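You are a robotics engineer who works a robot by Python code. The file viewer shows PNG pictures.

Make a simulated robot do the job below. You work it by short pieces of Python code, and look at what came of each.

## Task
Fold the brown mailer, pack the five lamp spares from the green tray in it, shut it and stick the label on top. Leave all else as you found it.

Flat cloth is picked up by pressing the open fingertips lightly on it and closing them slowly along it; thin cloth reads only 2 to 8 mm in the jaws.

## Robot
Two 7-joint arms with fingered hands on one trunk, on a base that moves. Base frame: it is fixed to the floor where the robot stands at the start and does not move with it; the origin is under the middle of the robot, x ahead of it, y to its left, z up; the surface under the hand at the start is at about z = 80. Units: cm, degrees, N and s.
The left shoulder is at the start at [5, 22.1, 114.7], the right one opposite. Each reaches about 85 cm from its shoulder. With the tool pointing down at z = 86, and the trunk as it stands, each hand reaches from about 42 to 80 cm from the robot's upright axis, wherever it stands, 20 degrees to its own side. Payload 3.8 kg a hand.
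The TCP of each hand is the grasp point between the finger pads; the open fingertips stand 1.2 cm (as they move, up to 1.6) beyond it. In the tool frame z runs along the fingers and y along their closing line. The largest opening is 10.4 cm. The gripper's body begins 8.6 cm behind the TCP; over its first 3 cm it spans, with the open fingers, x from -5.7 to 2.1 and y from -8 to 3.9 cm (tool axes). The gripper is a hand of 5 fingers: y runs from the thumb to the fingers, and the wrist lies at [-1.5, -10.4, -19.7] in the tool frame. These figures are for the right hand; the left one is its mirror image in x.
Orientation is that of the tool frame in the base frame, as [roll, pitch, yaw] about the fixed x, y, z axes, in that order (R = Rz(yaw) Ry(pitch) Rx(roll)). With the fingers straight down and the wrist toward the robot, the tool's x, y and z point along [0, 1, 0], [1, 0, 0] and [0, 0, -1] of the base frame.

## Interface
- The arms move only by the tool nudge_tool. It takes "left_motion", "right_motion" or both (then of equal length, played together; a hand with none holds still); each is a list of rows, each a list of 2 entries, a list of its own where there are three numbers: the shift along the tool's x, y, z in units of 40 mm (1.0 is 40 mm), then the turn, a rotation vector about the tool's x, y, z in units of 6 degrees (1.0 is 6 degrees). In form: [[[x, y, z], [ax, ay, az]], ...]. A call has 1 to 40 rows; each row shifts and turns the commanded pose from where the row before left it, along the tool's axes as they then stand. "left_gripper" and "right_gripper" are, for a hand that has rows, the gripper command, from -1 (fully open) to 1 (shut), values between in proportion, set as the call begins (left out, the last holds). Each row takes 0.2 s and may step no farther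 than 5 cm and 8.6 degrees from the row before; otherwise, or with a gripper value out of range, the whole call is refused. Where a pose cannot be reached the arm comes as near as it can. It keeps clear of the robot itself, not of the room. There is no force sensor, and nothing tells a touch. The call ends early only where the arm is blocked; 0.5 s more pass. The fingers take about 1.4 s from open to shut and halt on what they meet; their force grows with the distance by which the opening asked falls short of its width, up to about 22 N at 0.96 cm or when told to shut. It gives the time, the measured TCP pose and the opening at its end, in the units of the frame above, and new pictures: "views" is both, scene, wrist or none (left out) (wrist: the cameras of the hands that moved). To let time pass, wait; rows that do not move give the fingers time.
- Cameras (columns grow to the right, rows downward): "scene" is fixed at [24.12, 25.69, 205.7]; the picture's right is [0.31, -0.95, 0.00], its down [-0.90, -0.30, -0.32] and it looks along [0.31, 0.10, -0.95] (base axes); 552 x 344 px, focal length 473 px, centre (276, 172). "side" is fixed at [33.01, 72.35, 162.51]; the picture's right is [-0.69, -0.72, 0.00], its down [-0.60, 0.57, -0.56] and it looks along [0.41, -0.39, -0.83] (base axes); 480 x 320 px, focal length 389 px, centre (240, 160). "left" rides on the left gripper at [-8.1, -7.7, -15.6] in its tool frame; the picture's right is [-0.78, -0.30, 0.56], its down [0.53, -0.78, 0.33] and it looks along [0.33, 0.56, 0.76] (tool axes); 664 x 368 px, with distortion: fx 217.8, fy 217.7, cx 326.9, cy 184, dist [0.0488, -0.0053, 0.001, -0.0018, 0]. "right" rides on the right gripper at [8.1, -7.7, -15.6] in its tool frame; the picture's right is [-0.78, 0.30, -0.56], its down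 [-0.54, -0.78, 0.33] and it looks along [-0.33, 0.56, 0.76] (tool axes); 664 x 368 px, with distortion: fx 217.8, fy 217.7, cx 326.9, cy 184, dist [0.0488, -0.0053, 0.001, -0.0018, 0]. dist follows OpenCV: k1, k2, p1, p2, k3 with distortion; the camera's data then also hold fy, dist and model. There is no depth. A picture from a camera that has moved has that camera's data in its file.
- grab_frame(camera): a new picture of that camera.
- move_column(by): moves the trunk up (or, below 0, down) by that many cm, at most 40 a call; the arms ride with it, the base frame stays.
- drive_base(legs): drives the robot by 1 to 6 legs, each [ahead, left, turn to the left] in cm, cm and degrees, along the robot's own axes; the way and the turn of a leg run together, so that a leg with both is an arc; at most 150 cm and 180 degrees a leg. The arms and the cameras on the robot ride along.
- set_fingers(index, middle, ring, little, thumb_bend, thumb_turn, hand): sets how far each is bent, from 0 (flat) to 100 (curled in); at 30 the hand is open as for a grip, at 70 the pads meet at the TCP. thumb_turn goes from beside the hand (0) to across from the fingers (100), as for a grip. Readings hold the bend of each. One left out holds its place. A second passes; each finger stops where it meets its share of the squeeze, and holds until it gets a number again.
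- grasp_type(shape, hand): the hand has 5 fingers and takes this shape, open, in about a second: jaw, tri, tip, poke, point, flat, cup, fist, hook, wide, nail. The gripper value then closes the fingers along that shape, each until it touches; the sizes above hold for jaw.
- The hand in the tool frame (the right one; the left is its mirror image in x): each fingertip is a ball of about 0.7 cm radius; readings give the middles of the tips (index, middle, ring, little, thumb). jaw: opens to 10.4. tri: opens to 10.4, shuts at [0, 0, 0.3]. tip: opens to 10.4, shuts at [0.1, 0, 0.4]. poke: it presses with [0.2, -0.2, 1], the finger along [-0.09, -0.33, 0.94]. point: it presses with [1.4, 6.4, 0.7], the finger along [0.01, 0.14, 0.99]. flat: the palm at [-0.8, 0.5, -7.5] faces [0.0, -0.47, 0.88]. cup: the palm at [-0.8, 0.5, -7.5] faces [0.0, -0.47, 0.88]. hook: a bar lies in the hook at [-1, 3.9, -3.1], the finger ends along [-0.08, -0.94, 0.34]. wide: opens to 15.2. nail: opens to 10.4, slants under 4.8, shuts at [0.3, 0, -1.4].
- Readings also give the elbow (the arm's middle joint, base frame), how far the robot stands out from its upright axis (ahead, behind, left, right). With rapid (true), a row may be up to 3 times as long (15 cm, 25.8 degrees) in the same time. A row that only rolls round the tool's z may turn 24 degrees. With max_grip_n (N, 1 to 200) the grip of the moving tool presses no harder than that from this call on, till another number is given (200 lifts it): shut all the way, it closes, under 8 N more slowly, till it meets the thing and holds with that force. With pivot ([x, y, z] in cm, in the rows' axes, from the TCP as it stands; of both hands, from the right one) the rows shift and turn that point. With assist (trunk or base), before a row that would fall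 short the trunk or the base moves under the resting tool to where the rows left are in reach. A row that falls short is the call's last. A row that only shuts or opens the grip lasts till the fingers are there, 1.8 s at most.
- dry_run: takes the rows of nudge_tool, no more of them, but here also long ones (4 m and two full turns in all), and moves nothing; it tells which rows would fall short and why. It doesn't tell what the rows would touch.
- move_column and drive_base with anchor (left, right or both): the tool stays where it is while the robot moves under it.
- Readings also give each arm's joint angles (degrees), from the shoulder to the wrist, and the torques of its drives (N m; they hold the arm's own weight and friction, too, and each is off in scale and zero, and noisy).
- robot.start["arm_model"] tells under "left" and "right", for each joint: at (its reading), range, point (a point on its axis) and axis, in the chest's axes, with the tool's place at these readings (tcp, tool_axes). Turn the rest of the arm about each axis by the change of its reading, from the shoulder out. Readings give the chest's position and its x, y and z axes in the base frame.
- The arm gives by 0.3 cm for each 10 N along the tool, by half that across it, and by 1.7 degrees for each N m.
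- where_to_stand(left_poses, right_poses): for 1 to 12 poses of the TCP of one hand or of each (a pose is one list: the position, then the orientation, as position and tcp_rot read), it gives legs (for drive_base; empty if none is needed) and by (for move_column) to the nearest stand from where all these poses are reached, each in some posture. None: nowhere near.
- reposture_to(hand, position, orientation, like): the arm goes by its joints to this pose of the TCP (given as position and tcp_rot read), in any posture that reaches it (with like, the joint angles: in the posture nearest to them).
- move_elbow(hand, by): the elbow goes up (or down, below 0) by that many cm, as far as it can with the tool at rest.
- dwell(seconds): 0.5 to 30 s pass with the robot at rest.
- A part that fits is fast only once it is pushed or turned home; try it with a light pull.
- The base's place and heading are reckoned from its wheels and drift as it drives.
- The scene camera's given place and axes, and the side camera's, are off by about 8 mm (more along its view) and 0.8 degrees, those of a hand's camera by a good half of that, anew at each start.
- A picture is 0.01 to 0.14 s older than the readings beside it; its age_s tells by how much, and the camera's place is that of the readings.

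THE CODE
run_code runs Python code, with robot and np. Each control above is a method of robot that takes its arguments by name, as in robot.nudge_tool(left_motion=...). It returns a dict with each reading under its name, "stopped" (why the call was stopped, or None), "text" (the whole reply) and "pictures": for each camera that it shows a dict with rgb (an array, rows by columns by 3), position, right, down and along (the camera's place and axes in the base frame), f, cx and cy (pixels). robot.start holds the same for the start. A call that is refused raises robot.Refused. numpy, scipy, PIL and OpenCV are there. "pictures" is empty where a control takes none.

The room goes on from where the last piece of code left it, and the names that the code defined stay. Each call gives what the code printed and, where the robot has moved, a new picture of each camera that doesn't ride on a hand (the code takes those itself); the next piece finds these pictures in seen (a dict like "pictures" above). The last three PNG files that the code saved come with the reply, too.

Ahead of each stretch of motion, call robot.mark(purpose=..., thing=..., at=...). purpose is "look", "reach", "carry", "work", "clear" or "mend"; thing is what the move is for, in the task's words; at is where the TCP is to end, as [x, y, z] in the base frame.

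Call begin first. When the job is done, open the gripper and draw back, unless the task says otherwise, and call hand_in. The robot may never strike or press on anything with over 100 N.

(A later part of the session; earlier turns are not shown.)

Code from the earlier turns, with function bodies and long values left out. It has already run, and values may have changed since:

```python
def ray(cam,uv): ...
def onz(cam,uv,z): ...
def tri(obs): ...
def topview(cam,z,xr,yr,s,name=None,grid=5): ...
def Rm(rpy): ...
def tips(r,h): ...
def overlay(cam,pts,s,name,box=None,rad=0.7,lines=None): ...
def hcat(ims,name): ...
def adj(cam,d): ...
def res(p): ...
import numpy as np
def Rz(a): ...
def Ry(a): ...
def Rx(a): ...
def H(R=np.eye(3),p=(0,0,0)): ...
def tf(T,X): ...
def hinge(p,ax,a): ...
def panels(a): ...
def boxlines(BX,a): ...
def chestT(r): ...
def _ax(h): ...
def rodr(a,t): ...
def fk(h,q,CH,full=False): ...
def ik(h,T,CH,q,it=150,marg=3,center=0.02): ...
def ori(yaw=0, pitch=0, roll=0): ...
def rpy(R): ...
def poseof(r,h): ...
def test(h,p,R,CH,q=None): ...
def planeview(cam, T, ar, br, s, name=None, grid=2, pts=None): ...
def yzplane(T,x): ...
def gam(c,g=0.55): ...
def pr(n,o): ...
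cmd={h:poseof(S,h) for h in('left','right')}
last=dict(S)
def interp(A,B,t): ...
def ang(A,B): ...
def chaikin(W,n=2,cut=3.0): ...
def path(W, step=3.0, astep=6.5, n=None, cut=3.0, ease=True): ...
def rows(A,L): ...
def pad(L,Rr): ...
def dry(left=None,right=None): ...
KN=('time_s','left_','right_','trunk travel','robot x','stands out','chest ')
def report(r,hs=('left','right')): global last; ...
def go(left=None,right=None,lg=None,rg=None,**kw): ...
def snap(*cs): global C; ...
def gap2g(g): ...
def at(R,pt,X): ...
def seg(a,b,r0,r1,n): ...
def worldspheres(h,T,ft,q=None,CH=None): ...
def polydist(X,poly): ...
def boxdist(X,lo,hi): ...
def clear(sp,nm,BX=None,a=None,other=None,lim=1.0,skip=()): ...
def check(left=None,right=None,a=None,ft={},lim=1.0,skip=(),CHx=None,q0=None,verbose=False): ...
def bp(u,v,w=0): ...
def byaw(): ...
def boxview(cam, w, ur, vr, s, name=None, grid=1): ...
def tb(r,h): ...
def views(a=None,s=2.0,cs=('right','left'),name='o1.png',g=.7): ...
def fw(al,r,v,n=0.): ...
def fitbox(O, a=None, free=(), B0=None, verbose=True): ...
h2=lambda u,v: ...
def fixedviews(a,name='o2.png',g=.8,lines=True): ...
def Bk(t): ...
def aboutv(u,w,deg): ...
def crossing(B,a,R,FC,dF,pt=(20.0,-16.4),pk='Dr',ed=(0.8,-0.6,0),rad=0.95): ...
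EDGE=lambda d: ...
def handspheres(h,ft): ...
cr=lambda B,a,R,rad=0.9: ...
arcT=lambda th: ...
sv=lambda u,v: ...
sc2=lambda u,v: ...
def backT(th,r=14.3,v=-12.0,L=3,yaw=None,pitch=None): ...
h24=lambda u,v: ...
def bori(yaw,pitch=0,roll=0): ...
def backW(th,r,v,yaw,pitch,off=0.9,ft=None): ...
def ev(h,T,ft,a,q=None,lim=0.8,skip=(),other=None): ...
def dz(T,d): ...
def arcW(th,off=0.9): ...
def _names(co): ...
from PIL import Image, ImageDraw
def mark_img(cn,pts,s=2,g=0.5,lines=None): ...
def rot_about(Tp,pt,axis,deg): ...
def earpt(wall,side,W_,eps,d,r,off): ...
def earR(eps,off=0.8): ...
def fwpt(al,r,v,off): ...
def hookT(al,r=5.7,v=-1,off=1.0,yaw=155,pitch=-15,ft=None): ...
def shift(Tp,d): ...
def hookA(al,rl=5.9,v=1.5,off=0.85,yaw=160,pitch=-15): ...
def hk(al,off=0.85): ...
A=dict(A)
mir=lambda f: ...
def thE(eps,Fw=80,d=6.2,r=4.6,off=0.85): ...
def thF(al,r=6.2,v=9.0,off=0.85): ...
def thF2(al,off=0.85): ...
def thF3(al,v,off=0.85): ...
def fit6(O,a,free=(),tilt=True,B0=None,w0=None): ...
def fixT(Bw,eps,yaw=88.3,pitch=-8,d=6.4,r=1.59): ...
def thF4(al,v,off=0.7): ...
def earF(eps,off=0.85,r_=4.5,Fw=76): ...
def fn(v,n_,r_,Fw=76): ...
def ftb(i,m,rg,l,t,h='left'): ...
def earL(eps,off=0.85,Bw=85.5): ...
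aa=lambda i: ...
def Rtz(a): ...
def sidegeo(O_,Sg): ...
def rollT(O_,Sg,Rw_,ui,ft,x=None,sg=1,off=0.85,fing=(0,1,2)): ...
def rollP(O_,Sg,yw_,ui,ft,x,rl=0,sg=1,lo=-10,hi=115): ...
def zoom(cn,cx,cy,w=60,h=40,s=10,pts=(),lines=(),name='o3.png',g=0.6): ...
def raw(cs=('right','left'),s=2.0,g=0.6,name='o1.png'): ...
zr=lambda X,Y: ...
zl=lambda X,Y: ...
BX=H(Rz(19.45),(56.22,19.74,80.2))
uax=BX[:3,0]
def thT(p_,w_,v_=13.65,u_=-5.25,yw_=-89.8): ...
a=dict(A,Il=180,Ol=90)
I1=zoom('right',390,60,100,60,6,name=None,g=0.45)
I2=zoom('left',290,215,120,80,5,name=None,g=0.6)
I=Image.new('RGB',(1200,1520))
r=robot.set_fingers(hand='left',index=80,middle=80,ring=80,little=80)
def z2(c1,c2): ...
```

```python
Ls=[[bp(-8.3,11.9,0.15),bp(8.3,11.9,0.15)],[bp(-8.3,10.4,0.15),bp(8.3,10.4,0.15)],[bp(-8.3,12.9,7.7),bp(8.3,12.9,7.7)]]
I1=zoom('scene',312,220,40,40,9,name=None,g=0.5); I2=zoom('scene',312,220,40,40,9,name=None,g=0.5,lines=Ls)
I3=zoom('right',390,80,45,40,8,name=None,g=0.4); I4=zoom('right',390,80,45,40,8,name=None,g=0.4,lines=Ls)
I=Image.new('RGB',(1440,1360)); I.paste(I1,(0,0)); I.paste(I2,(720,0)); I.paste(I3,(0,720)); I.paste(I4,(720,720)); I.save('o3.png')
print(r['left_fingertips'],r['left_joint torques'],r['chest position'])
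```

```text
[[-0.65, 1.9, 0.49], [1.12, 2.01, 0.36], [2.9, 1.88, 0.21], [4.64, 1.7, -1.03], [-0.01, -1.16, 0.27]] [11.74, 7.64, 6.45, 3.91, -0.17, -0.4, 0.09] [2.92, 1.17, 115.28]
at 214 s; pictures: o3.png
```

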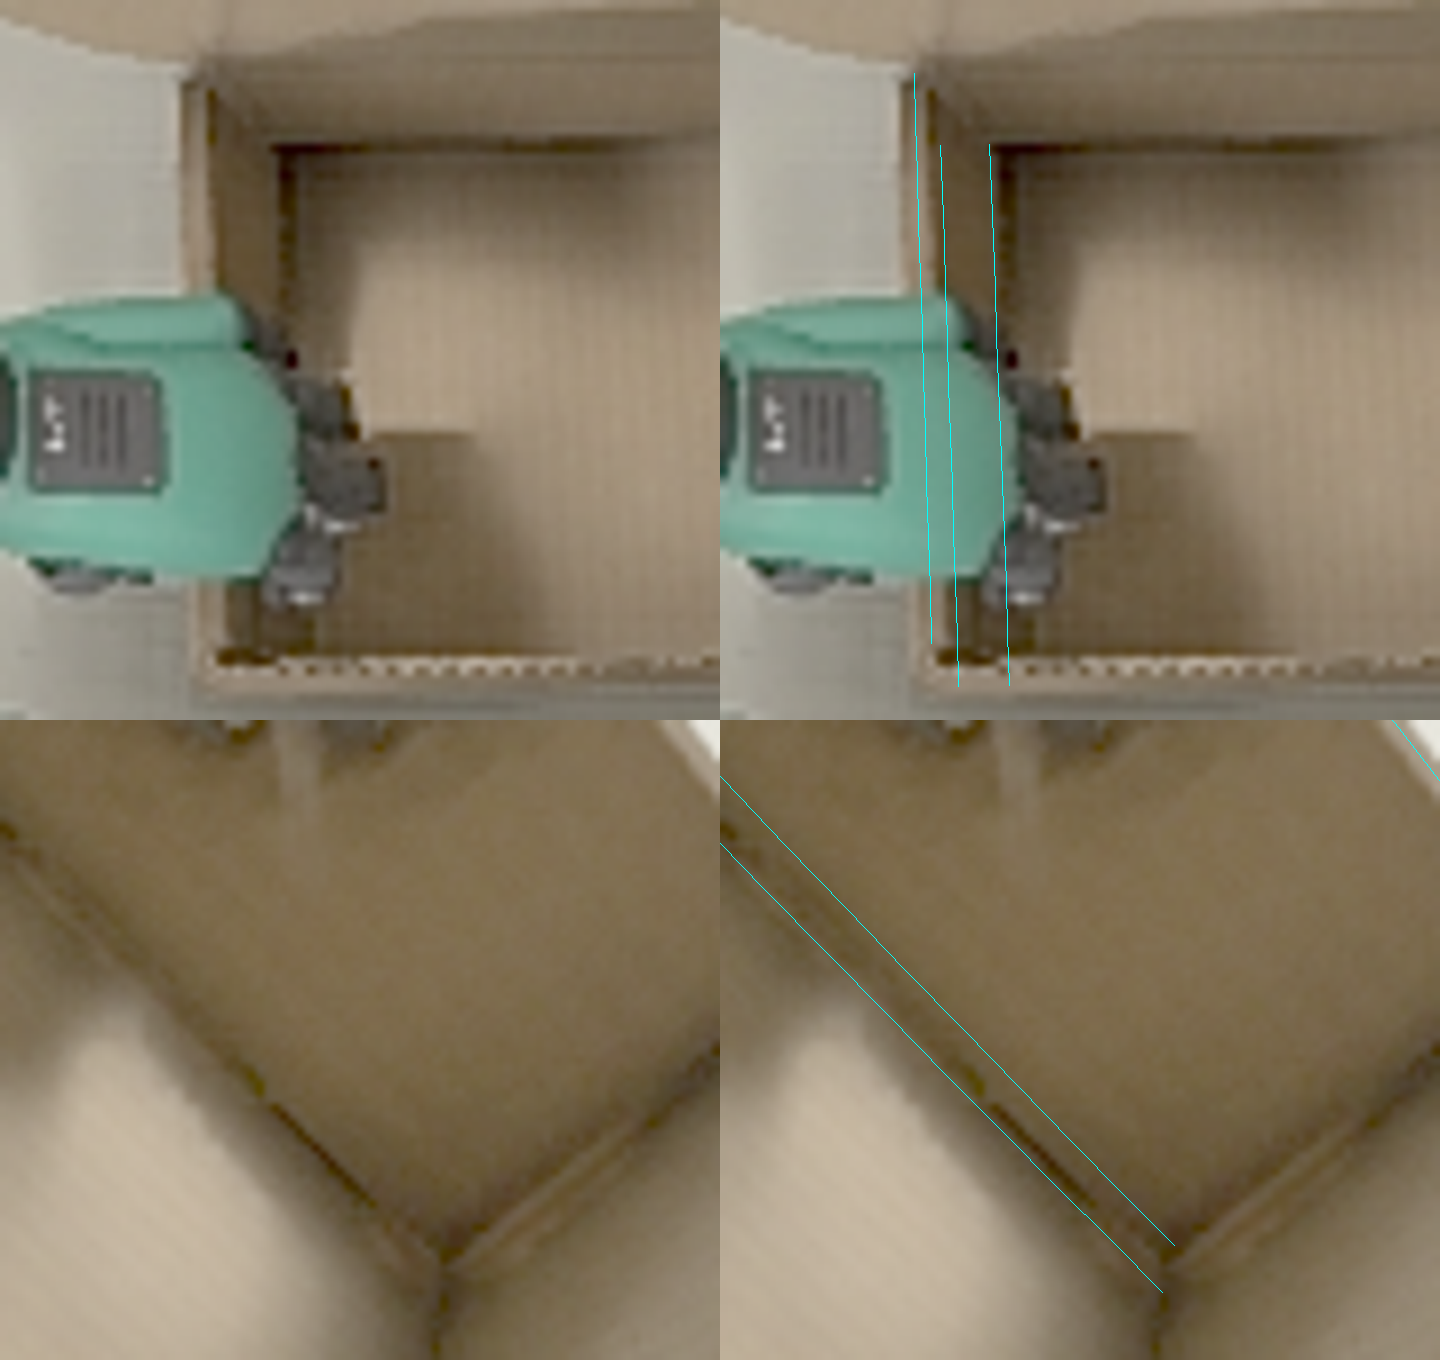

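```python
Tq=rot_about(cmd['left'],bp(-5,12.93,3.4),uax,-9); Tq=shift(Tq,(0,0,-0.05))
print(np.round(tf(np.linalg.inv(BX),tf(Tq,np.array(last['left_fingertips']))),2))
r=go(left=path([cmd['left'],Tq],n=5)); print(r['left_bend']); print(tb(r,'left'))
print([l for l in r['text'].split('\n') if not l.startswith(KN) and not l.startswith('left j') and not l.startswith('right j')])
snap('left','right','scene','side')
def footview():
    I1=zoom('scene',312,220,40,40,7,name=None,g=0.5,lines=Ls); I3=zoom('right',390,60,80,56,5,name=None,g=0.4); I2=zoom('left',290,215,136,80,5,name=None,g=0.6)
    I=Image.new('RGB',(1360,1360)); I.paste(I1,(0,0)); I.paste(I3,(560,0)); I.paste(I2,(0,560)); I.save('o3.png')
footview()
```

```text
[[-5.79 10.81  4.04]
 [-4.02 10.75  4.2 ]
 [-2.24 10.93  4.3 ]
 [-0.5  11.49  5.42]
 [-5.16 13.79  3.3 ]]
>> None ["left joints allow a turn about the tool's z of: [110.0, -220.0]"]
left [47.05, 29.88, 84.23] [162.6, 0.1, 19.1] off [-0.06 -0.19  0.11] 0.8 gap 1.78 q [49, 31, -35, 77, 96, -81, -72]
right [62.82, 8.03, 81.71] [-177.7, 0.8, -160.7] off [0.33 0.2  0.83] 1.2 gap 0.05 q [74, 34, -69, 60, 102, -72, -71]
[59.0, 64.0, 62.0, 64.0, 69.0, 100.0]
[[-6.1  10.73  3.86]
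 [-4.18 10.92  4.33]
 [-2.62 10.98  4.23]
 [-0.84 11.49  5.37]
 [-5.32 13.81  3.22]]
[]
at 216 s; pictures: scene, side, o3.png
```

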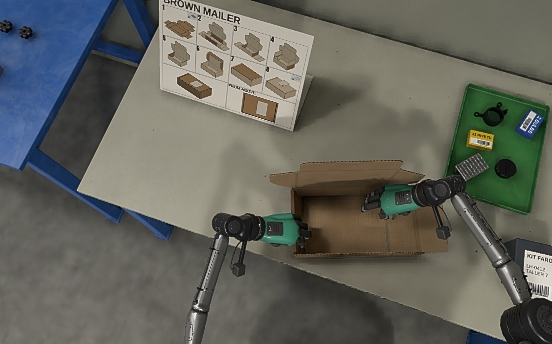

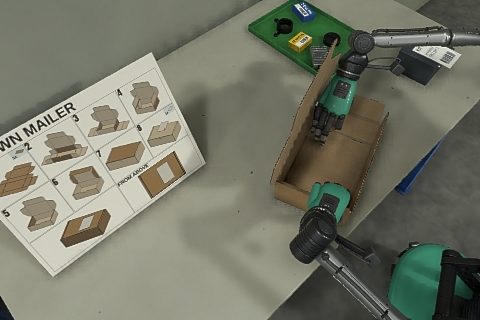

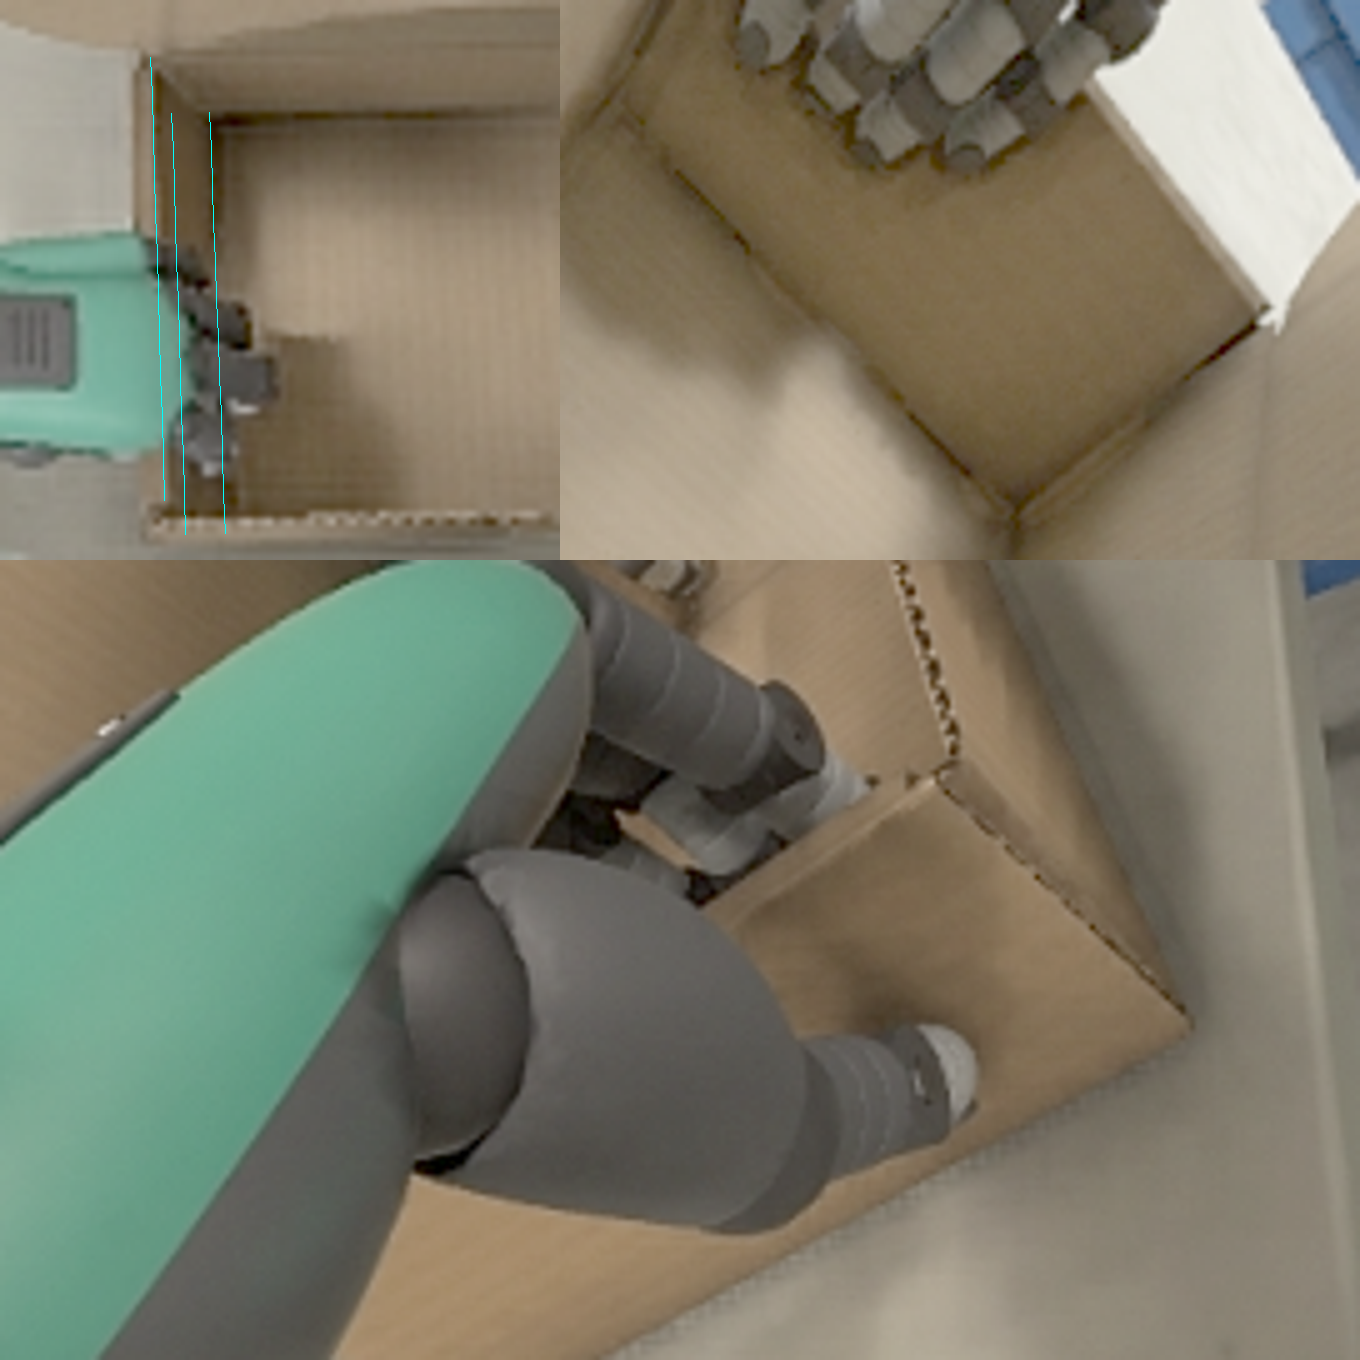

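```python
r=robot.set_fingers(hand='left',index=52,middle=52,ring=52,little=52); print(r['left_bend']); print(tb(r,'left'))
Tq=thT(-4,2.0,13.68)
print(np.round(tf(np.linalg.inv(BX),tf(Tq,np.array(r['left_fingertips']))),2))
ev('left',Tq,np.array(r['left_fingertips']),dict(A,Ol=90,Il=166),None,lim=0.6)
r=go(left=path([cmd['left'],Tq],n=7)); print(r['left_bend']); print(tb(r,'left'))
snap('left','right','scene','side'); footview()
```

```text
[48.0, 46.0, 47.0, 52.0, 68.0, 100.0]
[[-5.94  9.66  4.32]
 [-4.07  9.38  4.79]
 [-2.23  9.59  4.8 ]
 [-0.46 10.53  5.85]
 [-5.2  13.9   3.34]]
[[-5.92  9.21  1.37]
 [-4.05  8.76  1.69]
 [-2.21  8.95  1.77]
 [-0.44  9.41  3.08]
 [-5.15 13.51  2.04]]
  e0.0 [57, 30, -47, 81, 80, -83, -58] Ol/thumb_tip -0.1; Fl/thumb_tip 0.2; Ol/thumb 0.4; Il/index_tip 0.4; base/index_tip 0.6
>> None ["left joints allow a turn about the tool's z of: [120.0, -140.0]"]
left [47.05, 29.88, 82.71] [-176.3, 0.1, 20.0] off [-0.13 -0.01  0.27] 0.5 gap 2.64 q [56, 30, -45, 81, 79, -83, -58]
right [62.86, 7.96, 81.71] [-177.7, 0.8, -160.7] off [0.37 0.13 0.83] 1.2 gap 0.05 q [74, 34, -69, 60, 102, -72, -71]
[51.0, 53.0, 51.0, 52.0, 71.0, 100.0]
[[-6.16  9.84  1.63]
 [-4.16  9.63  2.03]
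 [-2.6   9.54  2.12]
 [-0.64  9.6   3.33]
 [-5.15 13.8   2.13]]
at 219 s; pictures: scene, side, o3.png
```

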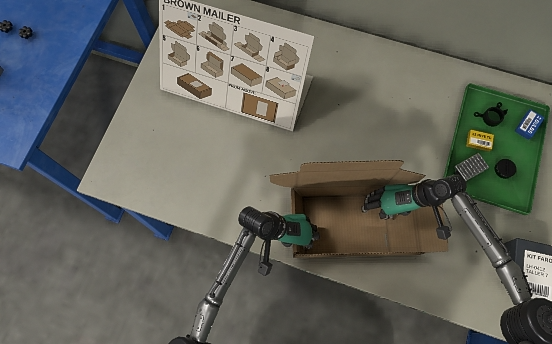

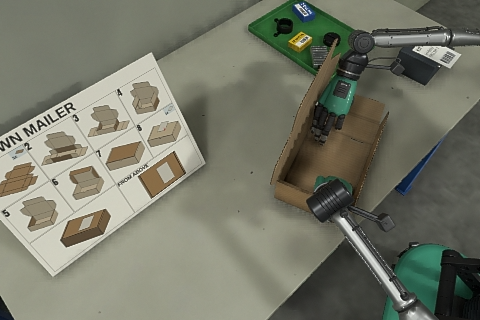

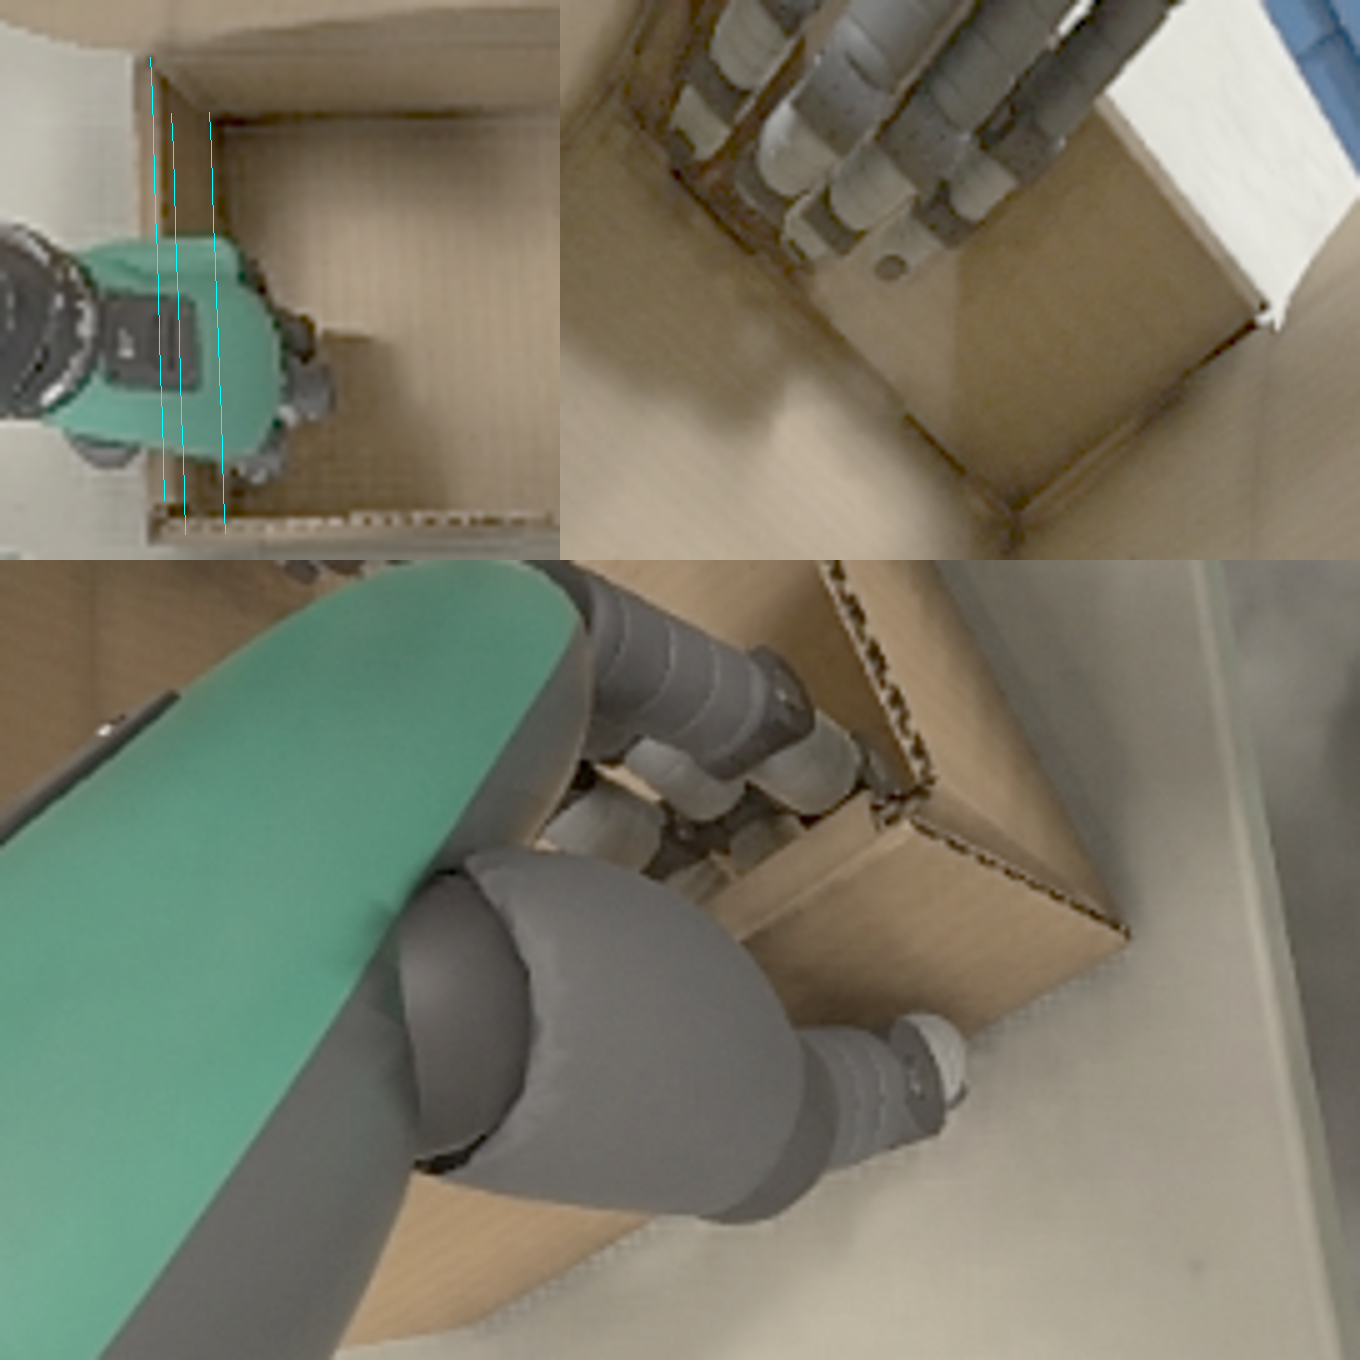

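```python
def extra(r): return [l for l in r['text'].split('\n') if not l.startswith(KN) and not l.startswith('left j') and not l.startswith('right j')]
r=robot.set_fingers(hand='left',index=82,middle=82,ring=82,little=82); report(r); print(extra(r),r['left_bend']); print(tb(r,'left'))
snap('left','right','scene','side'); footview()
```

```text
left [47.09, 29.56, 82.69] [-176.0, 0.1, 19.0] off [-0.09 -0.33  0.25] 0.7 gap 2.42 q [56, 30, -46, 81, 79, -84, -58]
right [62.86, 7.99, 81.71] [-177.8, 0.8, -160.7] off [0.37 0.16 0.83] 1.3 gap 0.02 q [74, 34, -69, 60, 102, -72, -71]
[] [57.0, 61.0, 62.0, 67.0, 68.0, 100.0]
[[-6.07 10.18  1.73]
 [-4.17 10.33  2.18]
 [-2.23 10.53  2.39]
 [-1.02 10.95  3.62]
 [-5.35 14.11  2.12]]
at 220 s; pictures: scene, side, o3.png
```

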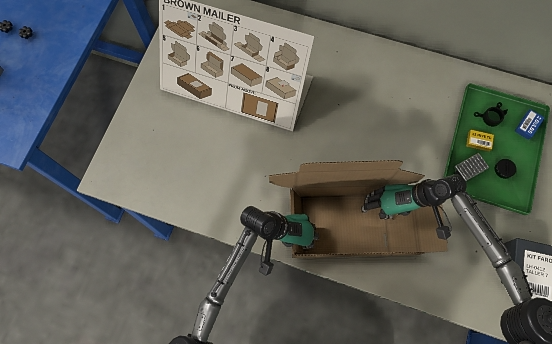

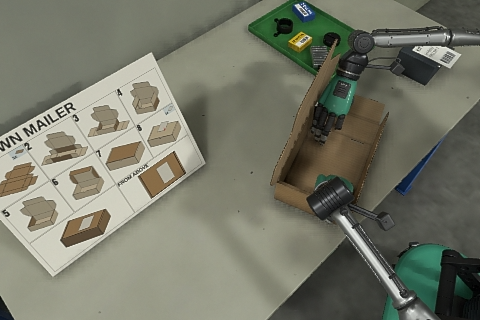

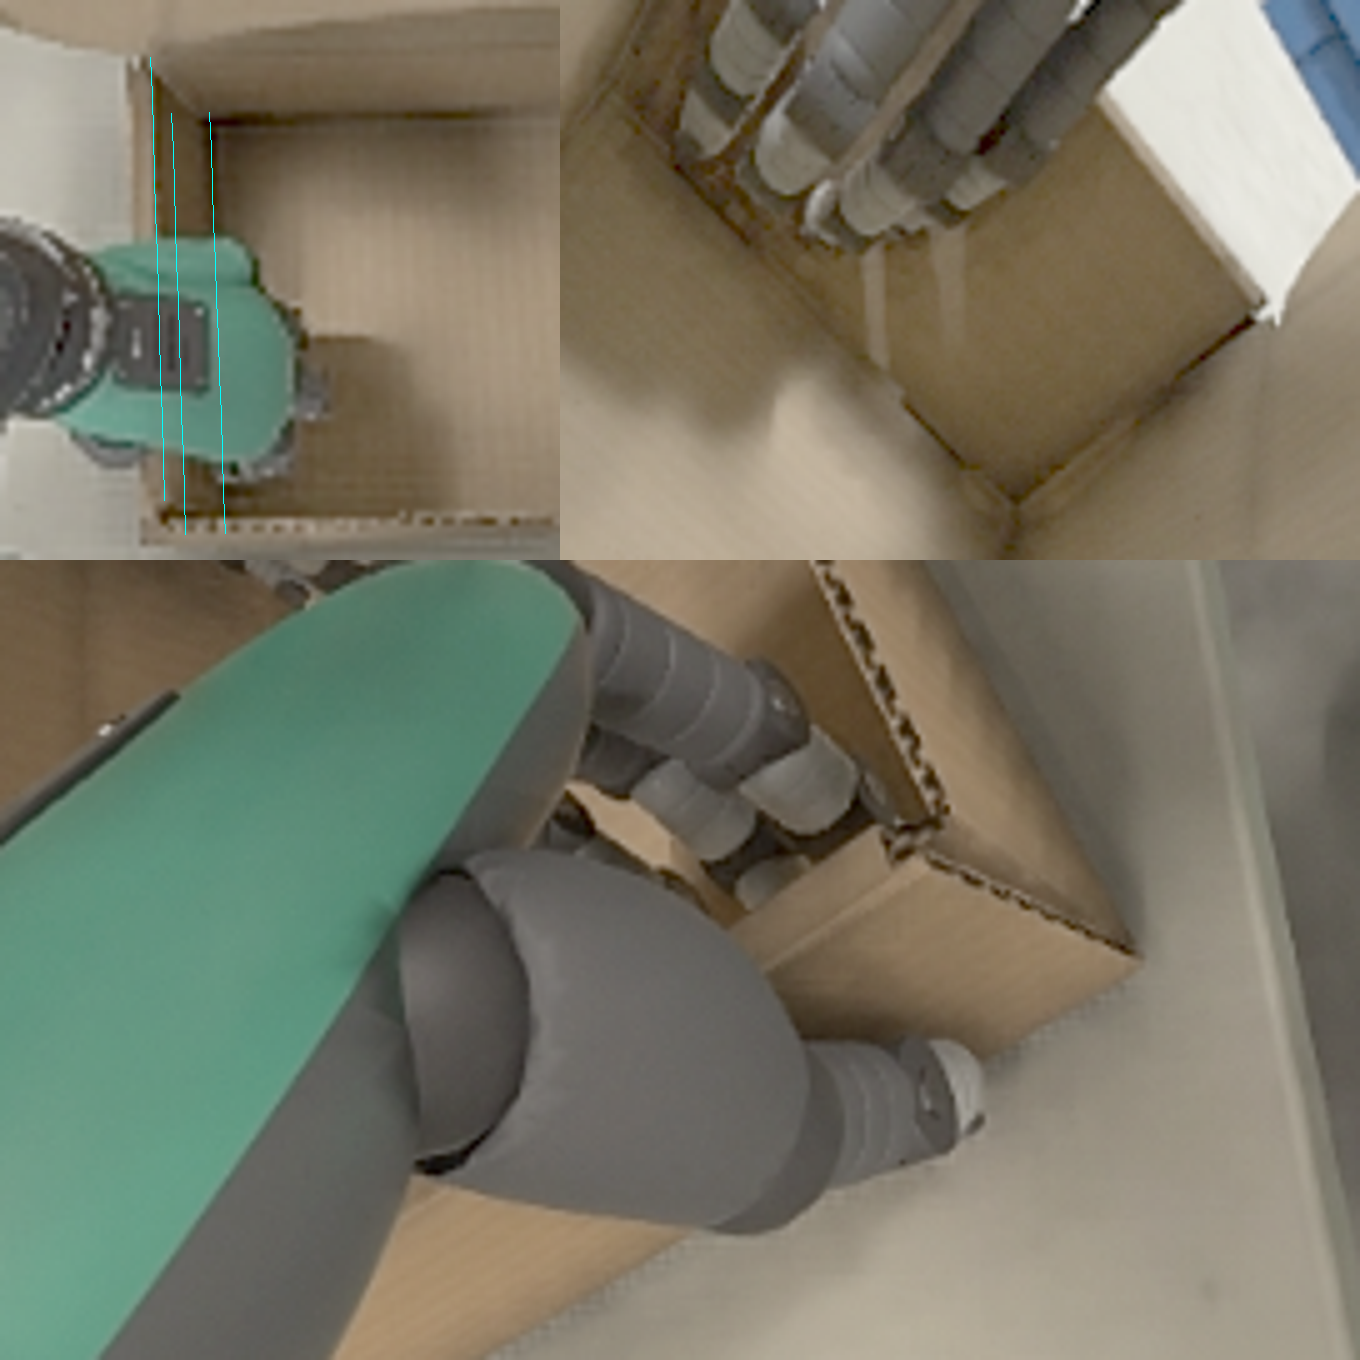

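```python
print(r['left_fingertips'],r['left_joint torques'],r['right_joint torques'])
a=dict(A,Ol=88,Il=166)
def boxl(a,B=None,keys_=('base','F','B','Ol','Sl','Il')):
    B=BX if B is None else B; pn=panels(a)
    return [tf(B,np.vstack([pn[k][1],pn[k][1][:1]])) for k in keys_]
I1=zoom('left',350,190,50,35,13,name=None,g=0.6); I2=zoom('left',350,190,50,35,13,name=None,g=0.6,lines=boxl(a))
I=Image.new('RGB',(1300,1820)); I.paste(I1,(0,0)); I.paste(I2,(0,910)); I.save('o3.png'); views(a)
```

```text
[[-0.71, 2.17, 0.61], [1.19, 1.98, 0.17], [3.12, 1.75, -0.03], [4.33, 1.23, -1.23], [-0.02, -1.78, 0.5]] [11.9, 6.98, 6.61, 2.94, -0.46, -0.18, 0.26] [12.5, 5.5, 2.82, 0.31, -0.53, -0.38, 0.16]
at 220 s; pictures: o3.png, o1.png
```

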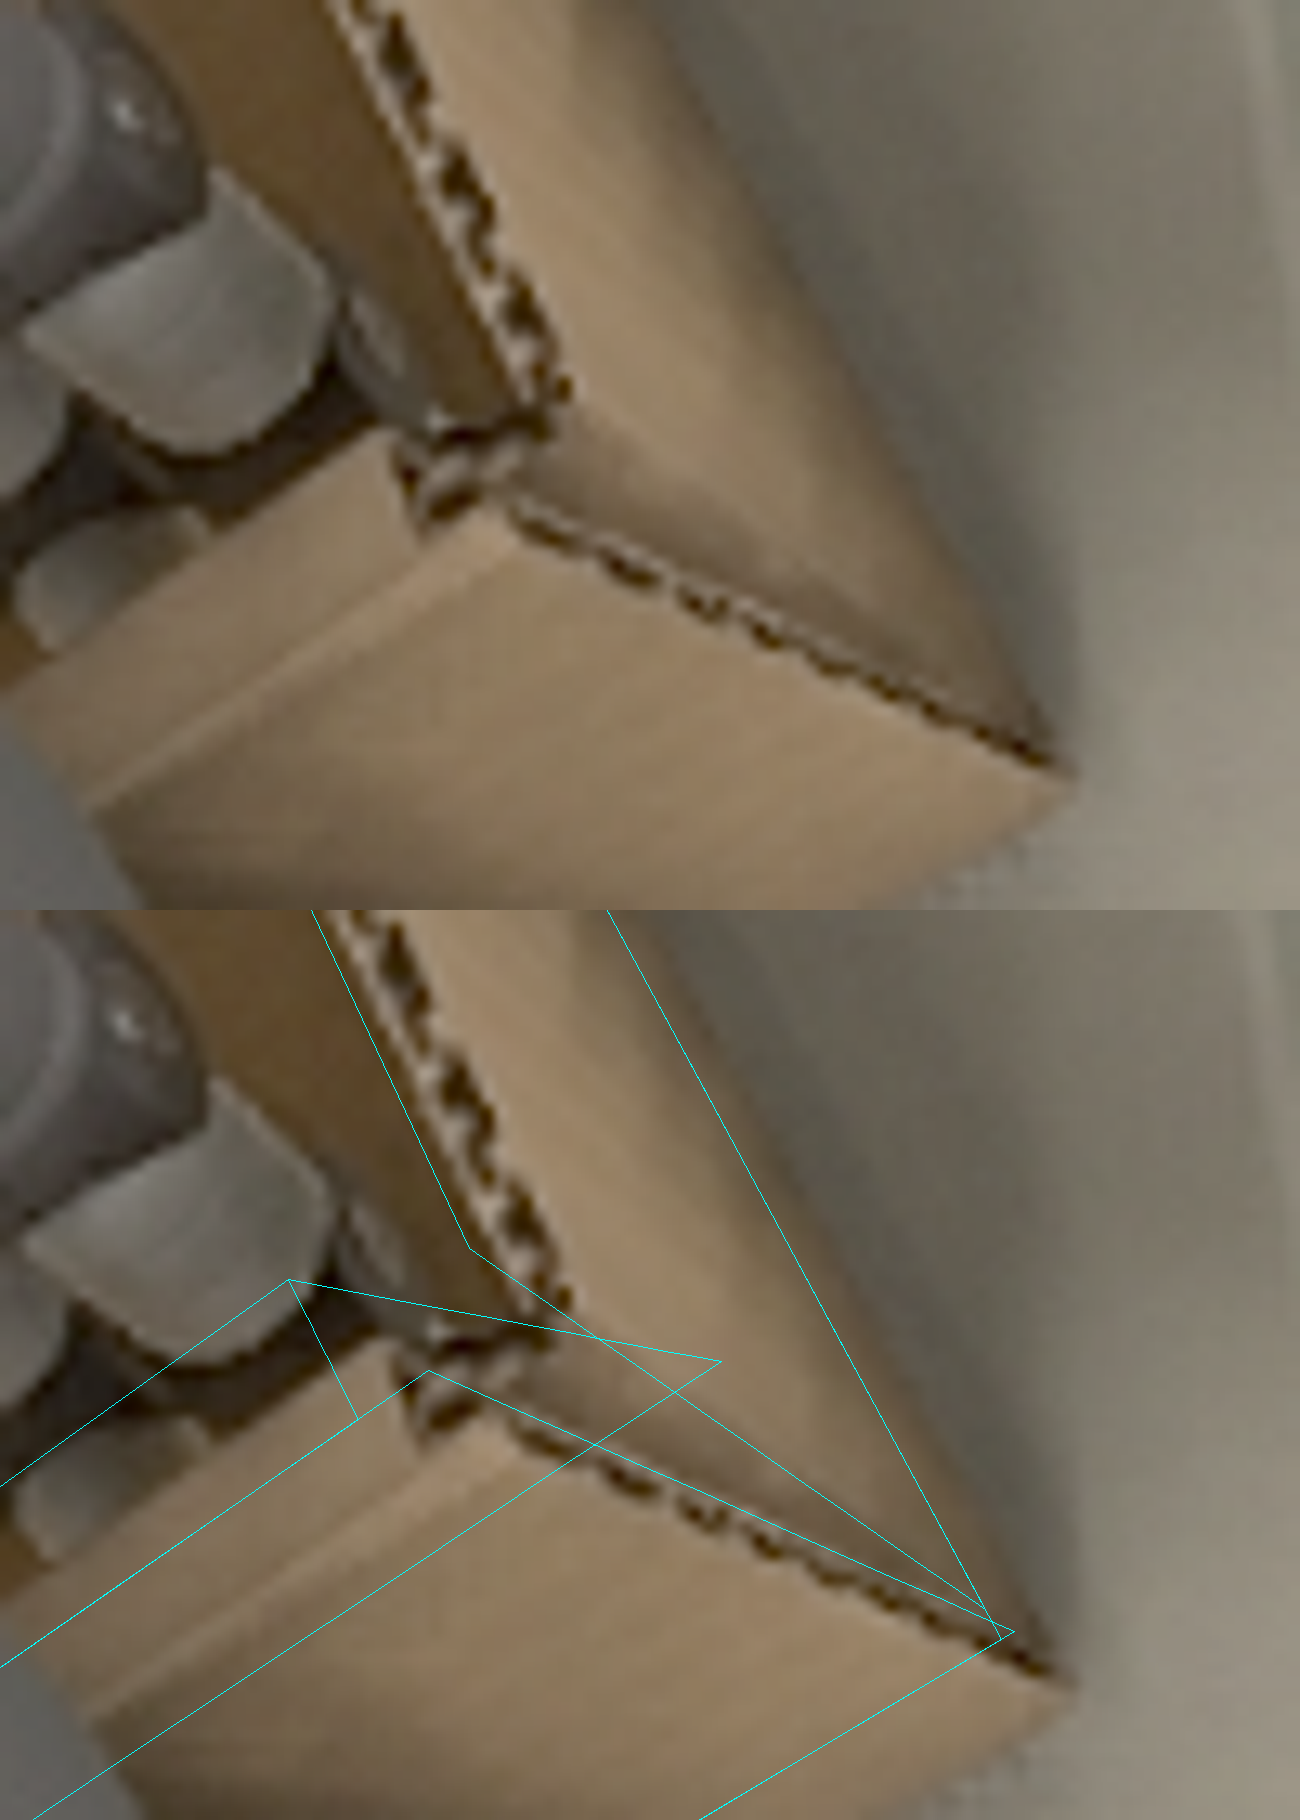

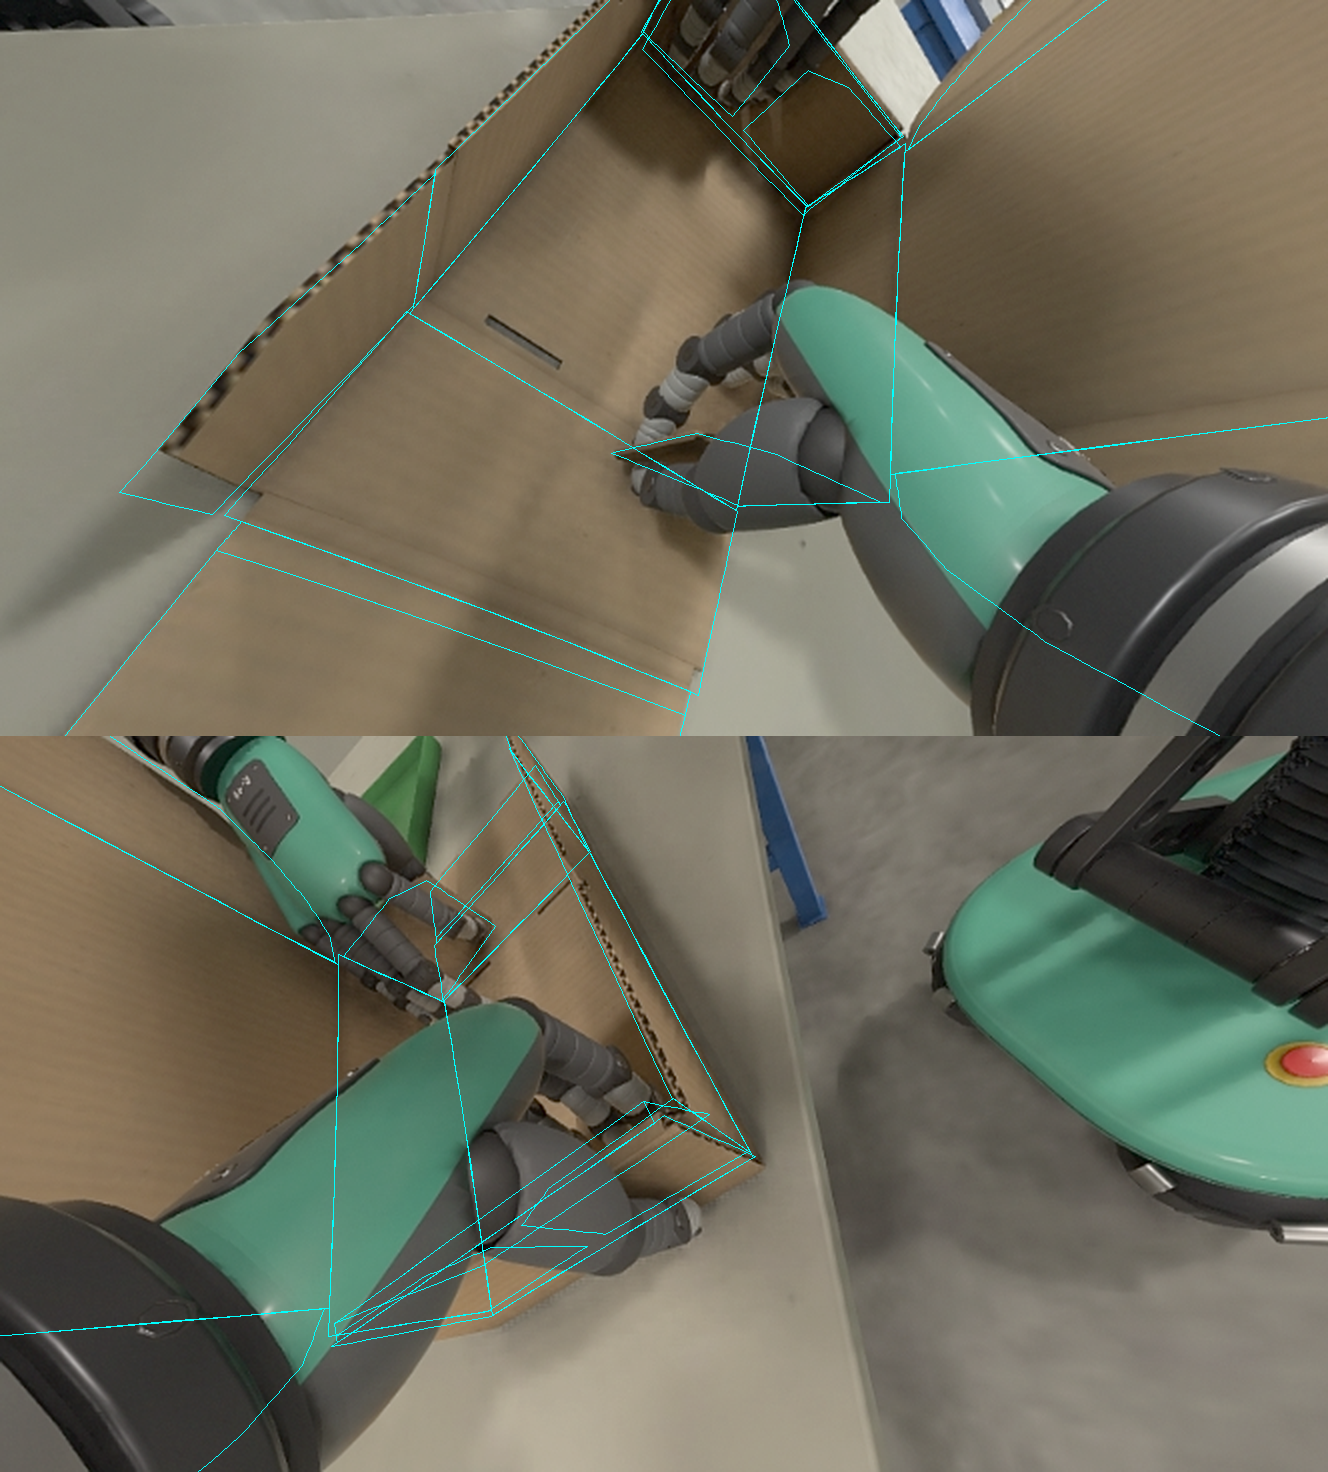

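```python
BX=BX@H(np.eye(3),(-0.15,0.62,0)); uax=BX[:3,0]
print(tb(r,'left'))
T0=shift(cmd['left'],(0,-0.25,0))
Tq=shift(rot_about(T0,bp(-5,12.93,1.9),uax,-20),(0,0,-0.05))
print(np.round(tf(np.linalg.inv(BX),tf(Tq,np.array(last['left_fingertips']))),2))
r=go(left=path([cmd['left'],Tq],n=9)); print(extra(r),r['left_bend'],r['left_fingertips']); print(tb(r,'left'))
Ls=[[bp(-8.3,11.9,0.15),bp(8.3,11.9,0.15)],[bp(-8.3,10.4,0.15),bp(8.3,10.4,0.15)],[bp(-8.3,12.9,7.7),bp(8.3,12.9,7.7)]]
snap('left','right','scene','side'); footview()
```

```text
[[-5.92  9.56  1.73]
 [-4.02  9.71  2.18]
 [-2.08  9.91  2.39]
 [-0.87 10.33  3.62]
 [-5.2  13.49  2.12]]
[[-5.7   9.65  2.6 ]
 [-3.8   9.96  2.97]
 [-1.87 10.24  3.1 ]
 [-0.66 11.07  4.11]
 [-5.02 13.47  1.62]]
>> None ["left joints allow a turn about the tool's z of: [110.0, -220.0]"]
left [47.05, 29.76, 82.81] [164.5, 0.4, 19.0] off [-0.15 -0.07  0.02] 0.9 gap 1.73 q [49, 30, -36, 76, 94, -80, -71]
right [62.85, 8.01, 81.7] [-177.8, 0.8, -160.7] off [0.36 0.18 0.82] 1.3 gap 0.02 q [74, 34, -69, 60, 102, -72, -71]
[] [65.0, 69.0, 67.0, 68.0, 70.0, 100.0] [[-0.36, 1.4, 0.28], [1.27, 1.33, -0.12], [3.06, 1.26, -0.2], [4.14, 1.09, -1.2], [0.05, -1.77, 0.53]]
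[[-5.53 10.46  2.72]
 [-3.9  10.62  3.07]
 [-2.11 10.7   3.12]
 [-1.02 11.12  4.03]
 [-5.1  13.45  1.63]]
at 222 s; pictures: scene, side, o3.png
```

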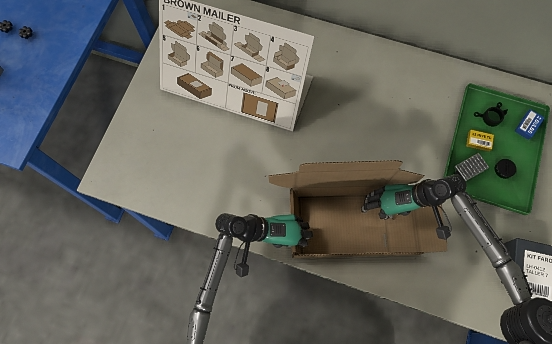

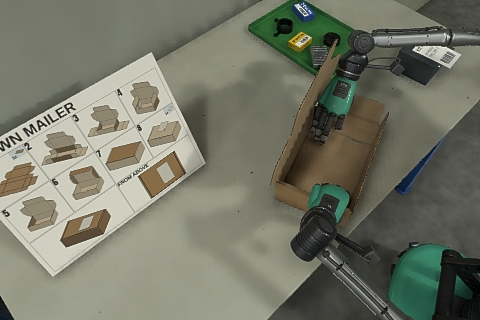

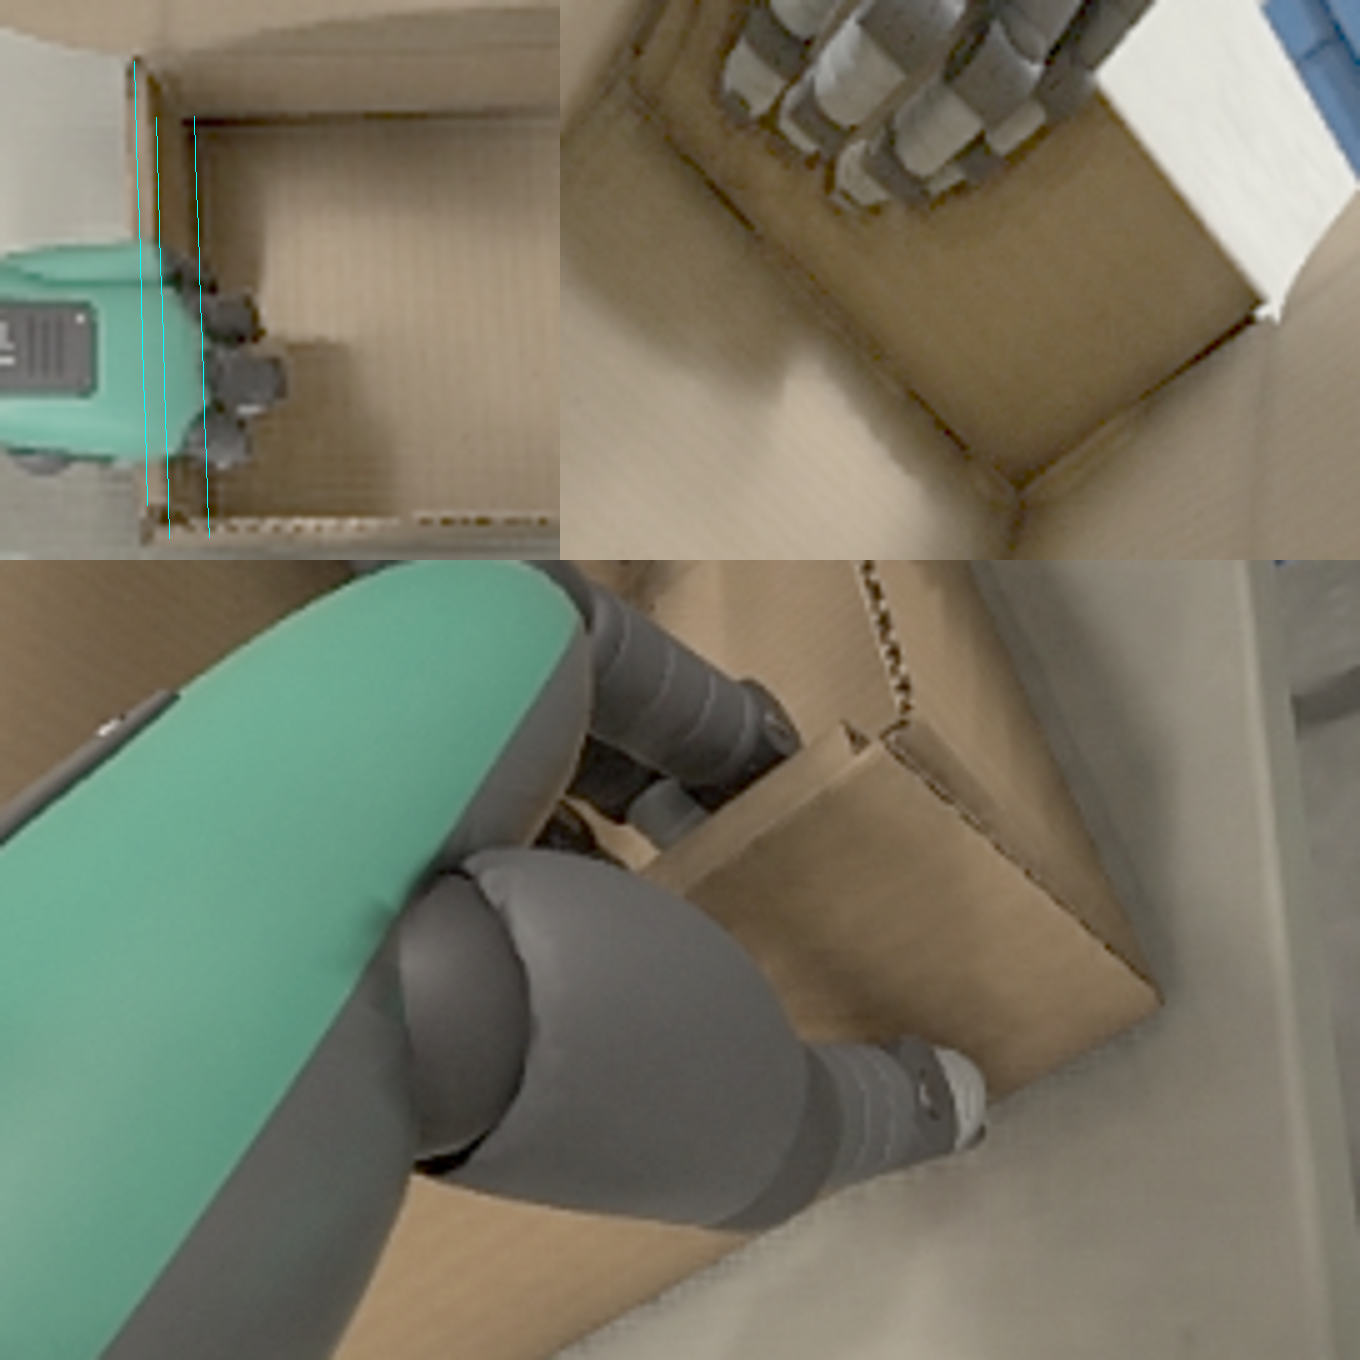

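```python
r=robot.set_fingers(hand='left',index=85,middle=85,ring=85,little=85,thumb_bend=80); report(r); print(extra(r),r['left_bend'],r['left_fingertips']); print(tb(r,'left'))
snap('left','right','scene','side'); footview()
```

```text
left [47.02, 29.71, 82.68] [164.4, 0.2, 19.2] off [-0.18 -0.12 -0.11] 0.6 gap 0.7 q [48, 31, -35, 76, 94, -80, -72]
right [62.87, 7.99, 81.71] [-177.8, 0.8, -160.7] off [0.38 0.16 0.83] 1.3 gap 0.03 q [74, 34, -69, 60, 102, -72, -71]
[] [71.0, 72.0, 71.0, 70.0, 70.0, 100.0] [[-0.52, 0.7, 0.1], [1.12, 0.78, -0.38], [2.84, 0.78, -0.32], [4.13, 0.97, -1.32], [-0.13, -1.36, 0.39]]
[[-5.73 11.15  2.57]
 [-4.09 11.19  3.05]
 [-2.37 11.17  2.99]
 [-1.07 11.25  4.  ]
 [-5.33 13.05  1.74]]
at 223 s; pictures: scene, side, o3.png
```

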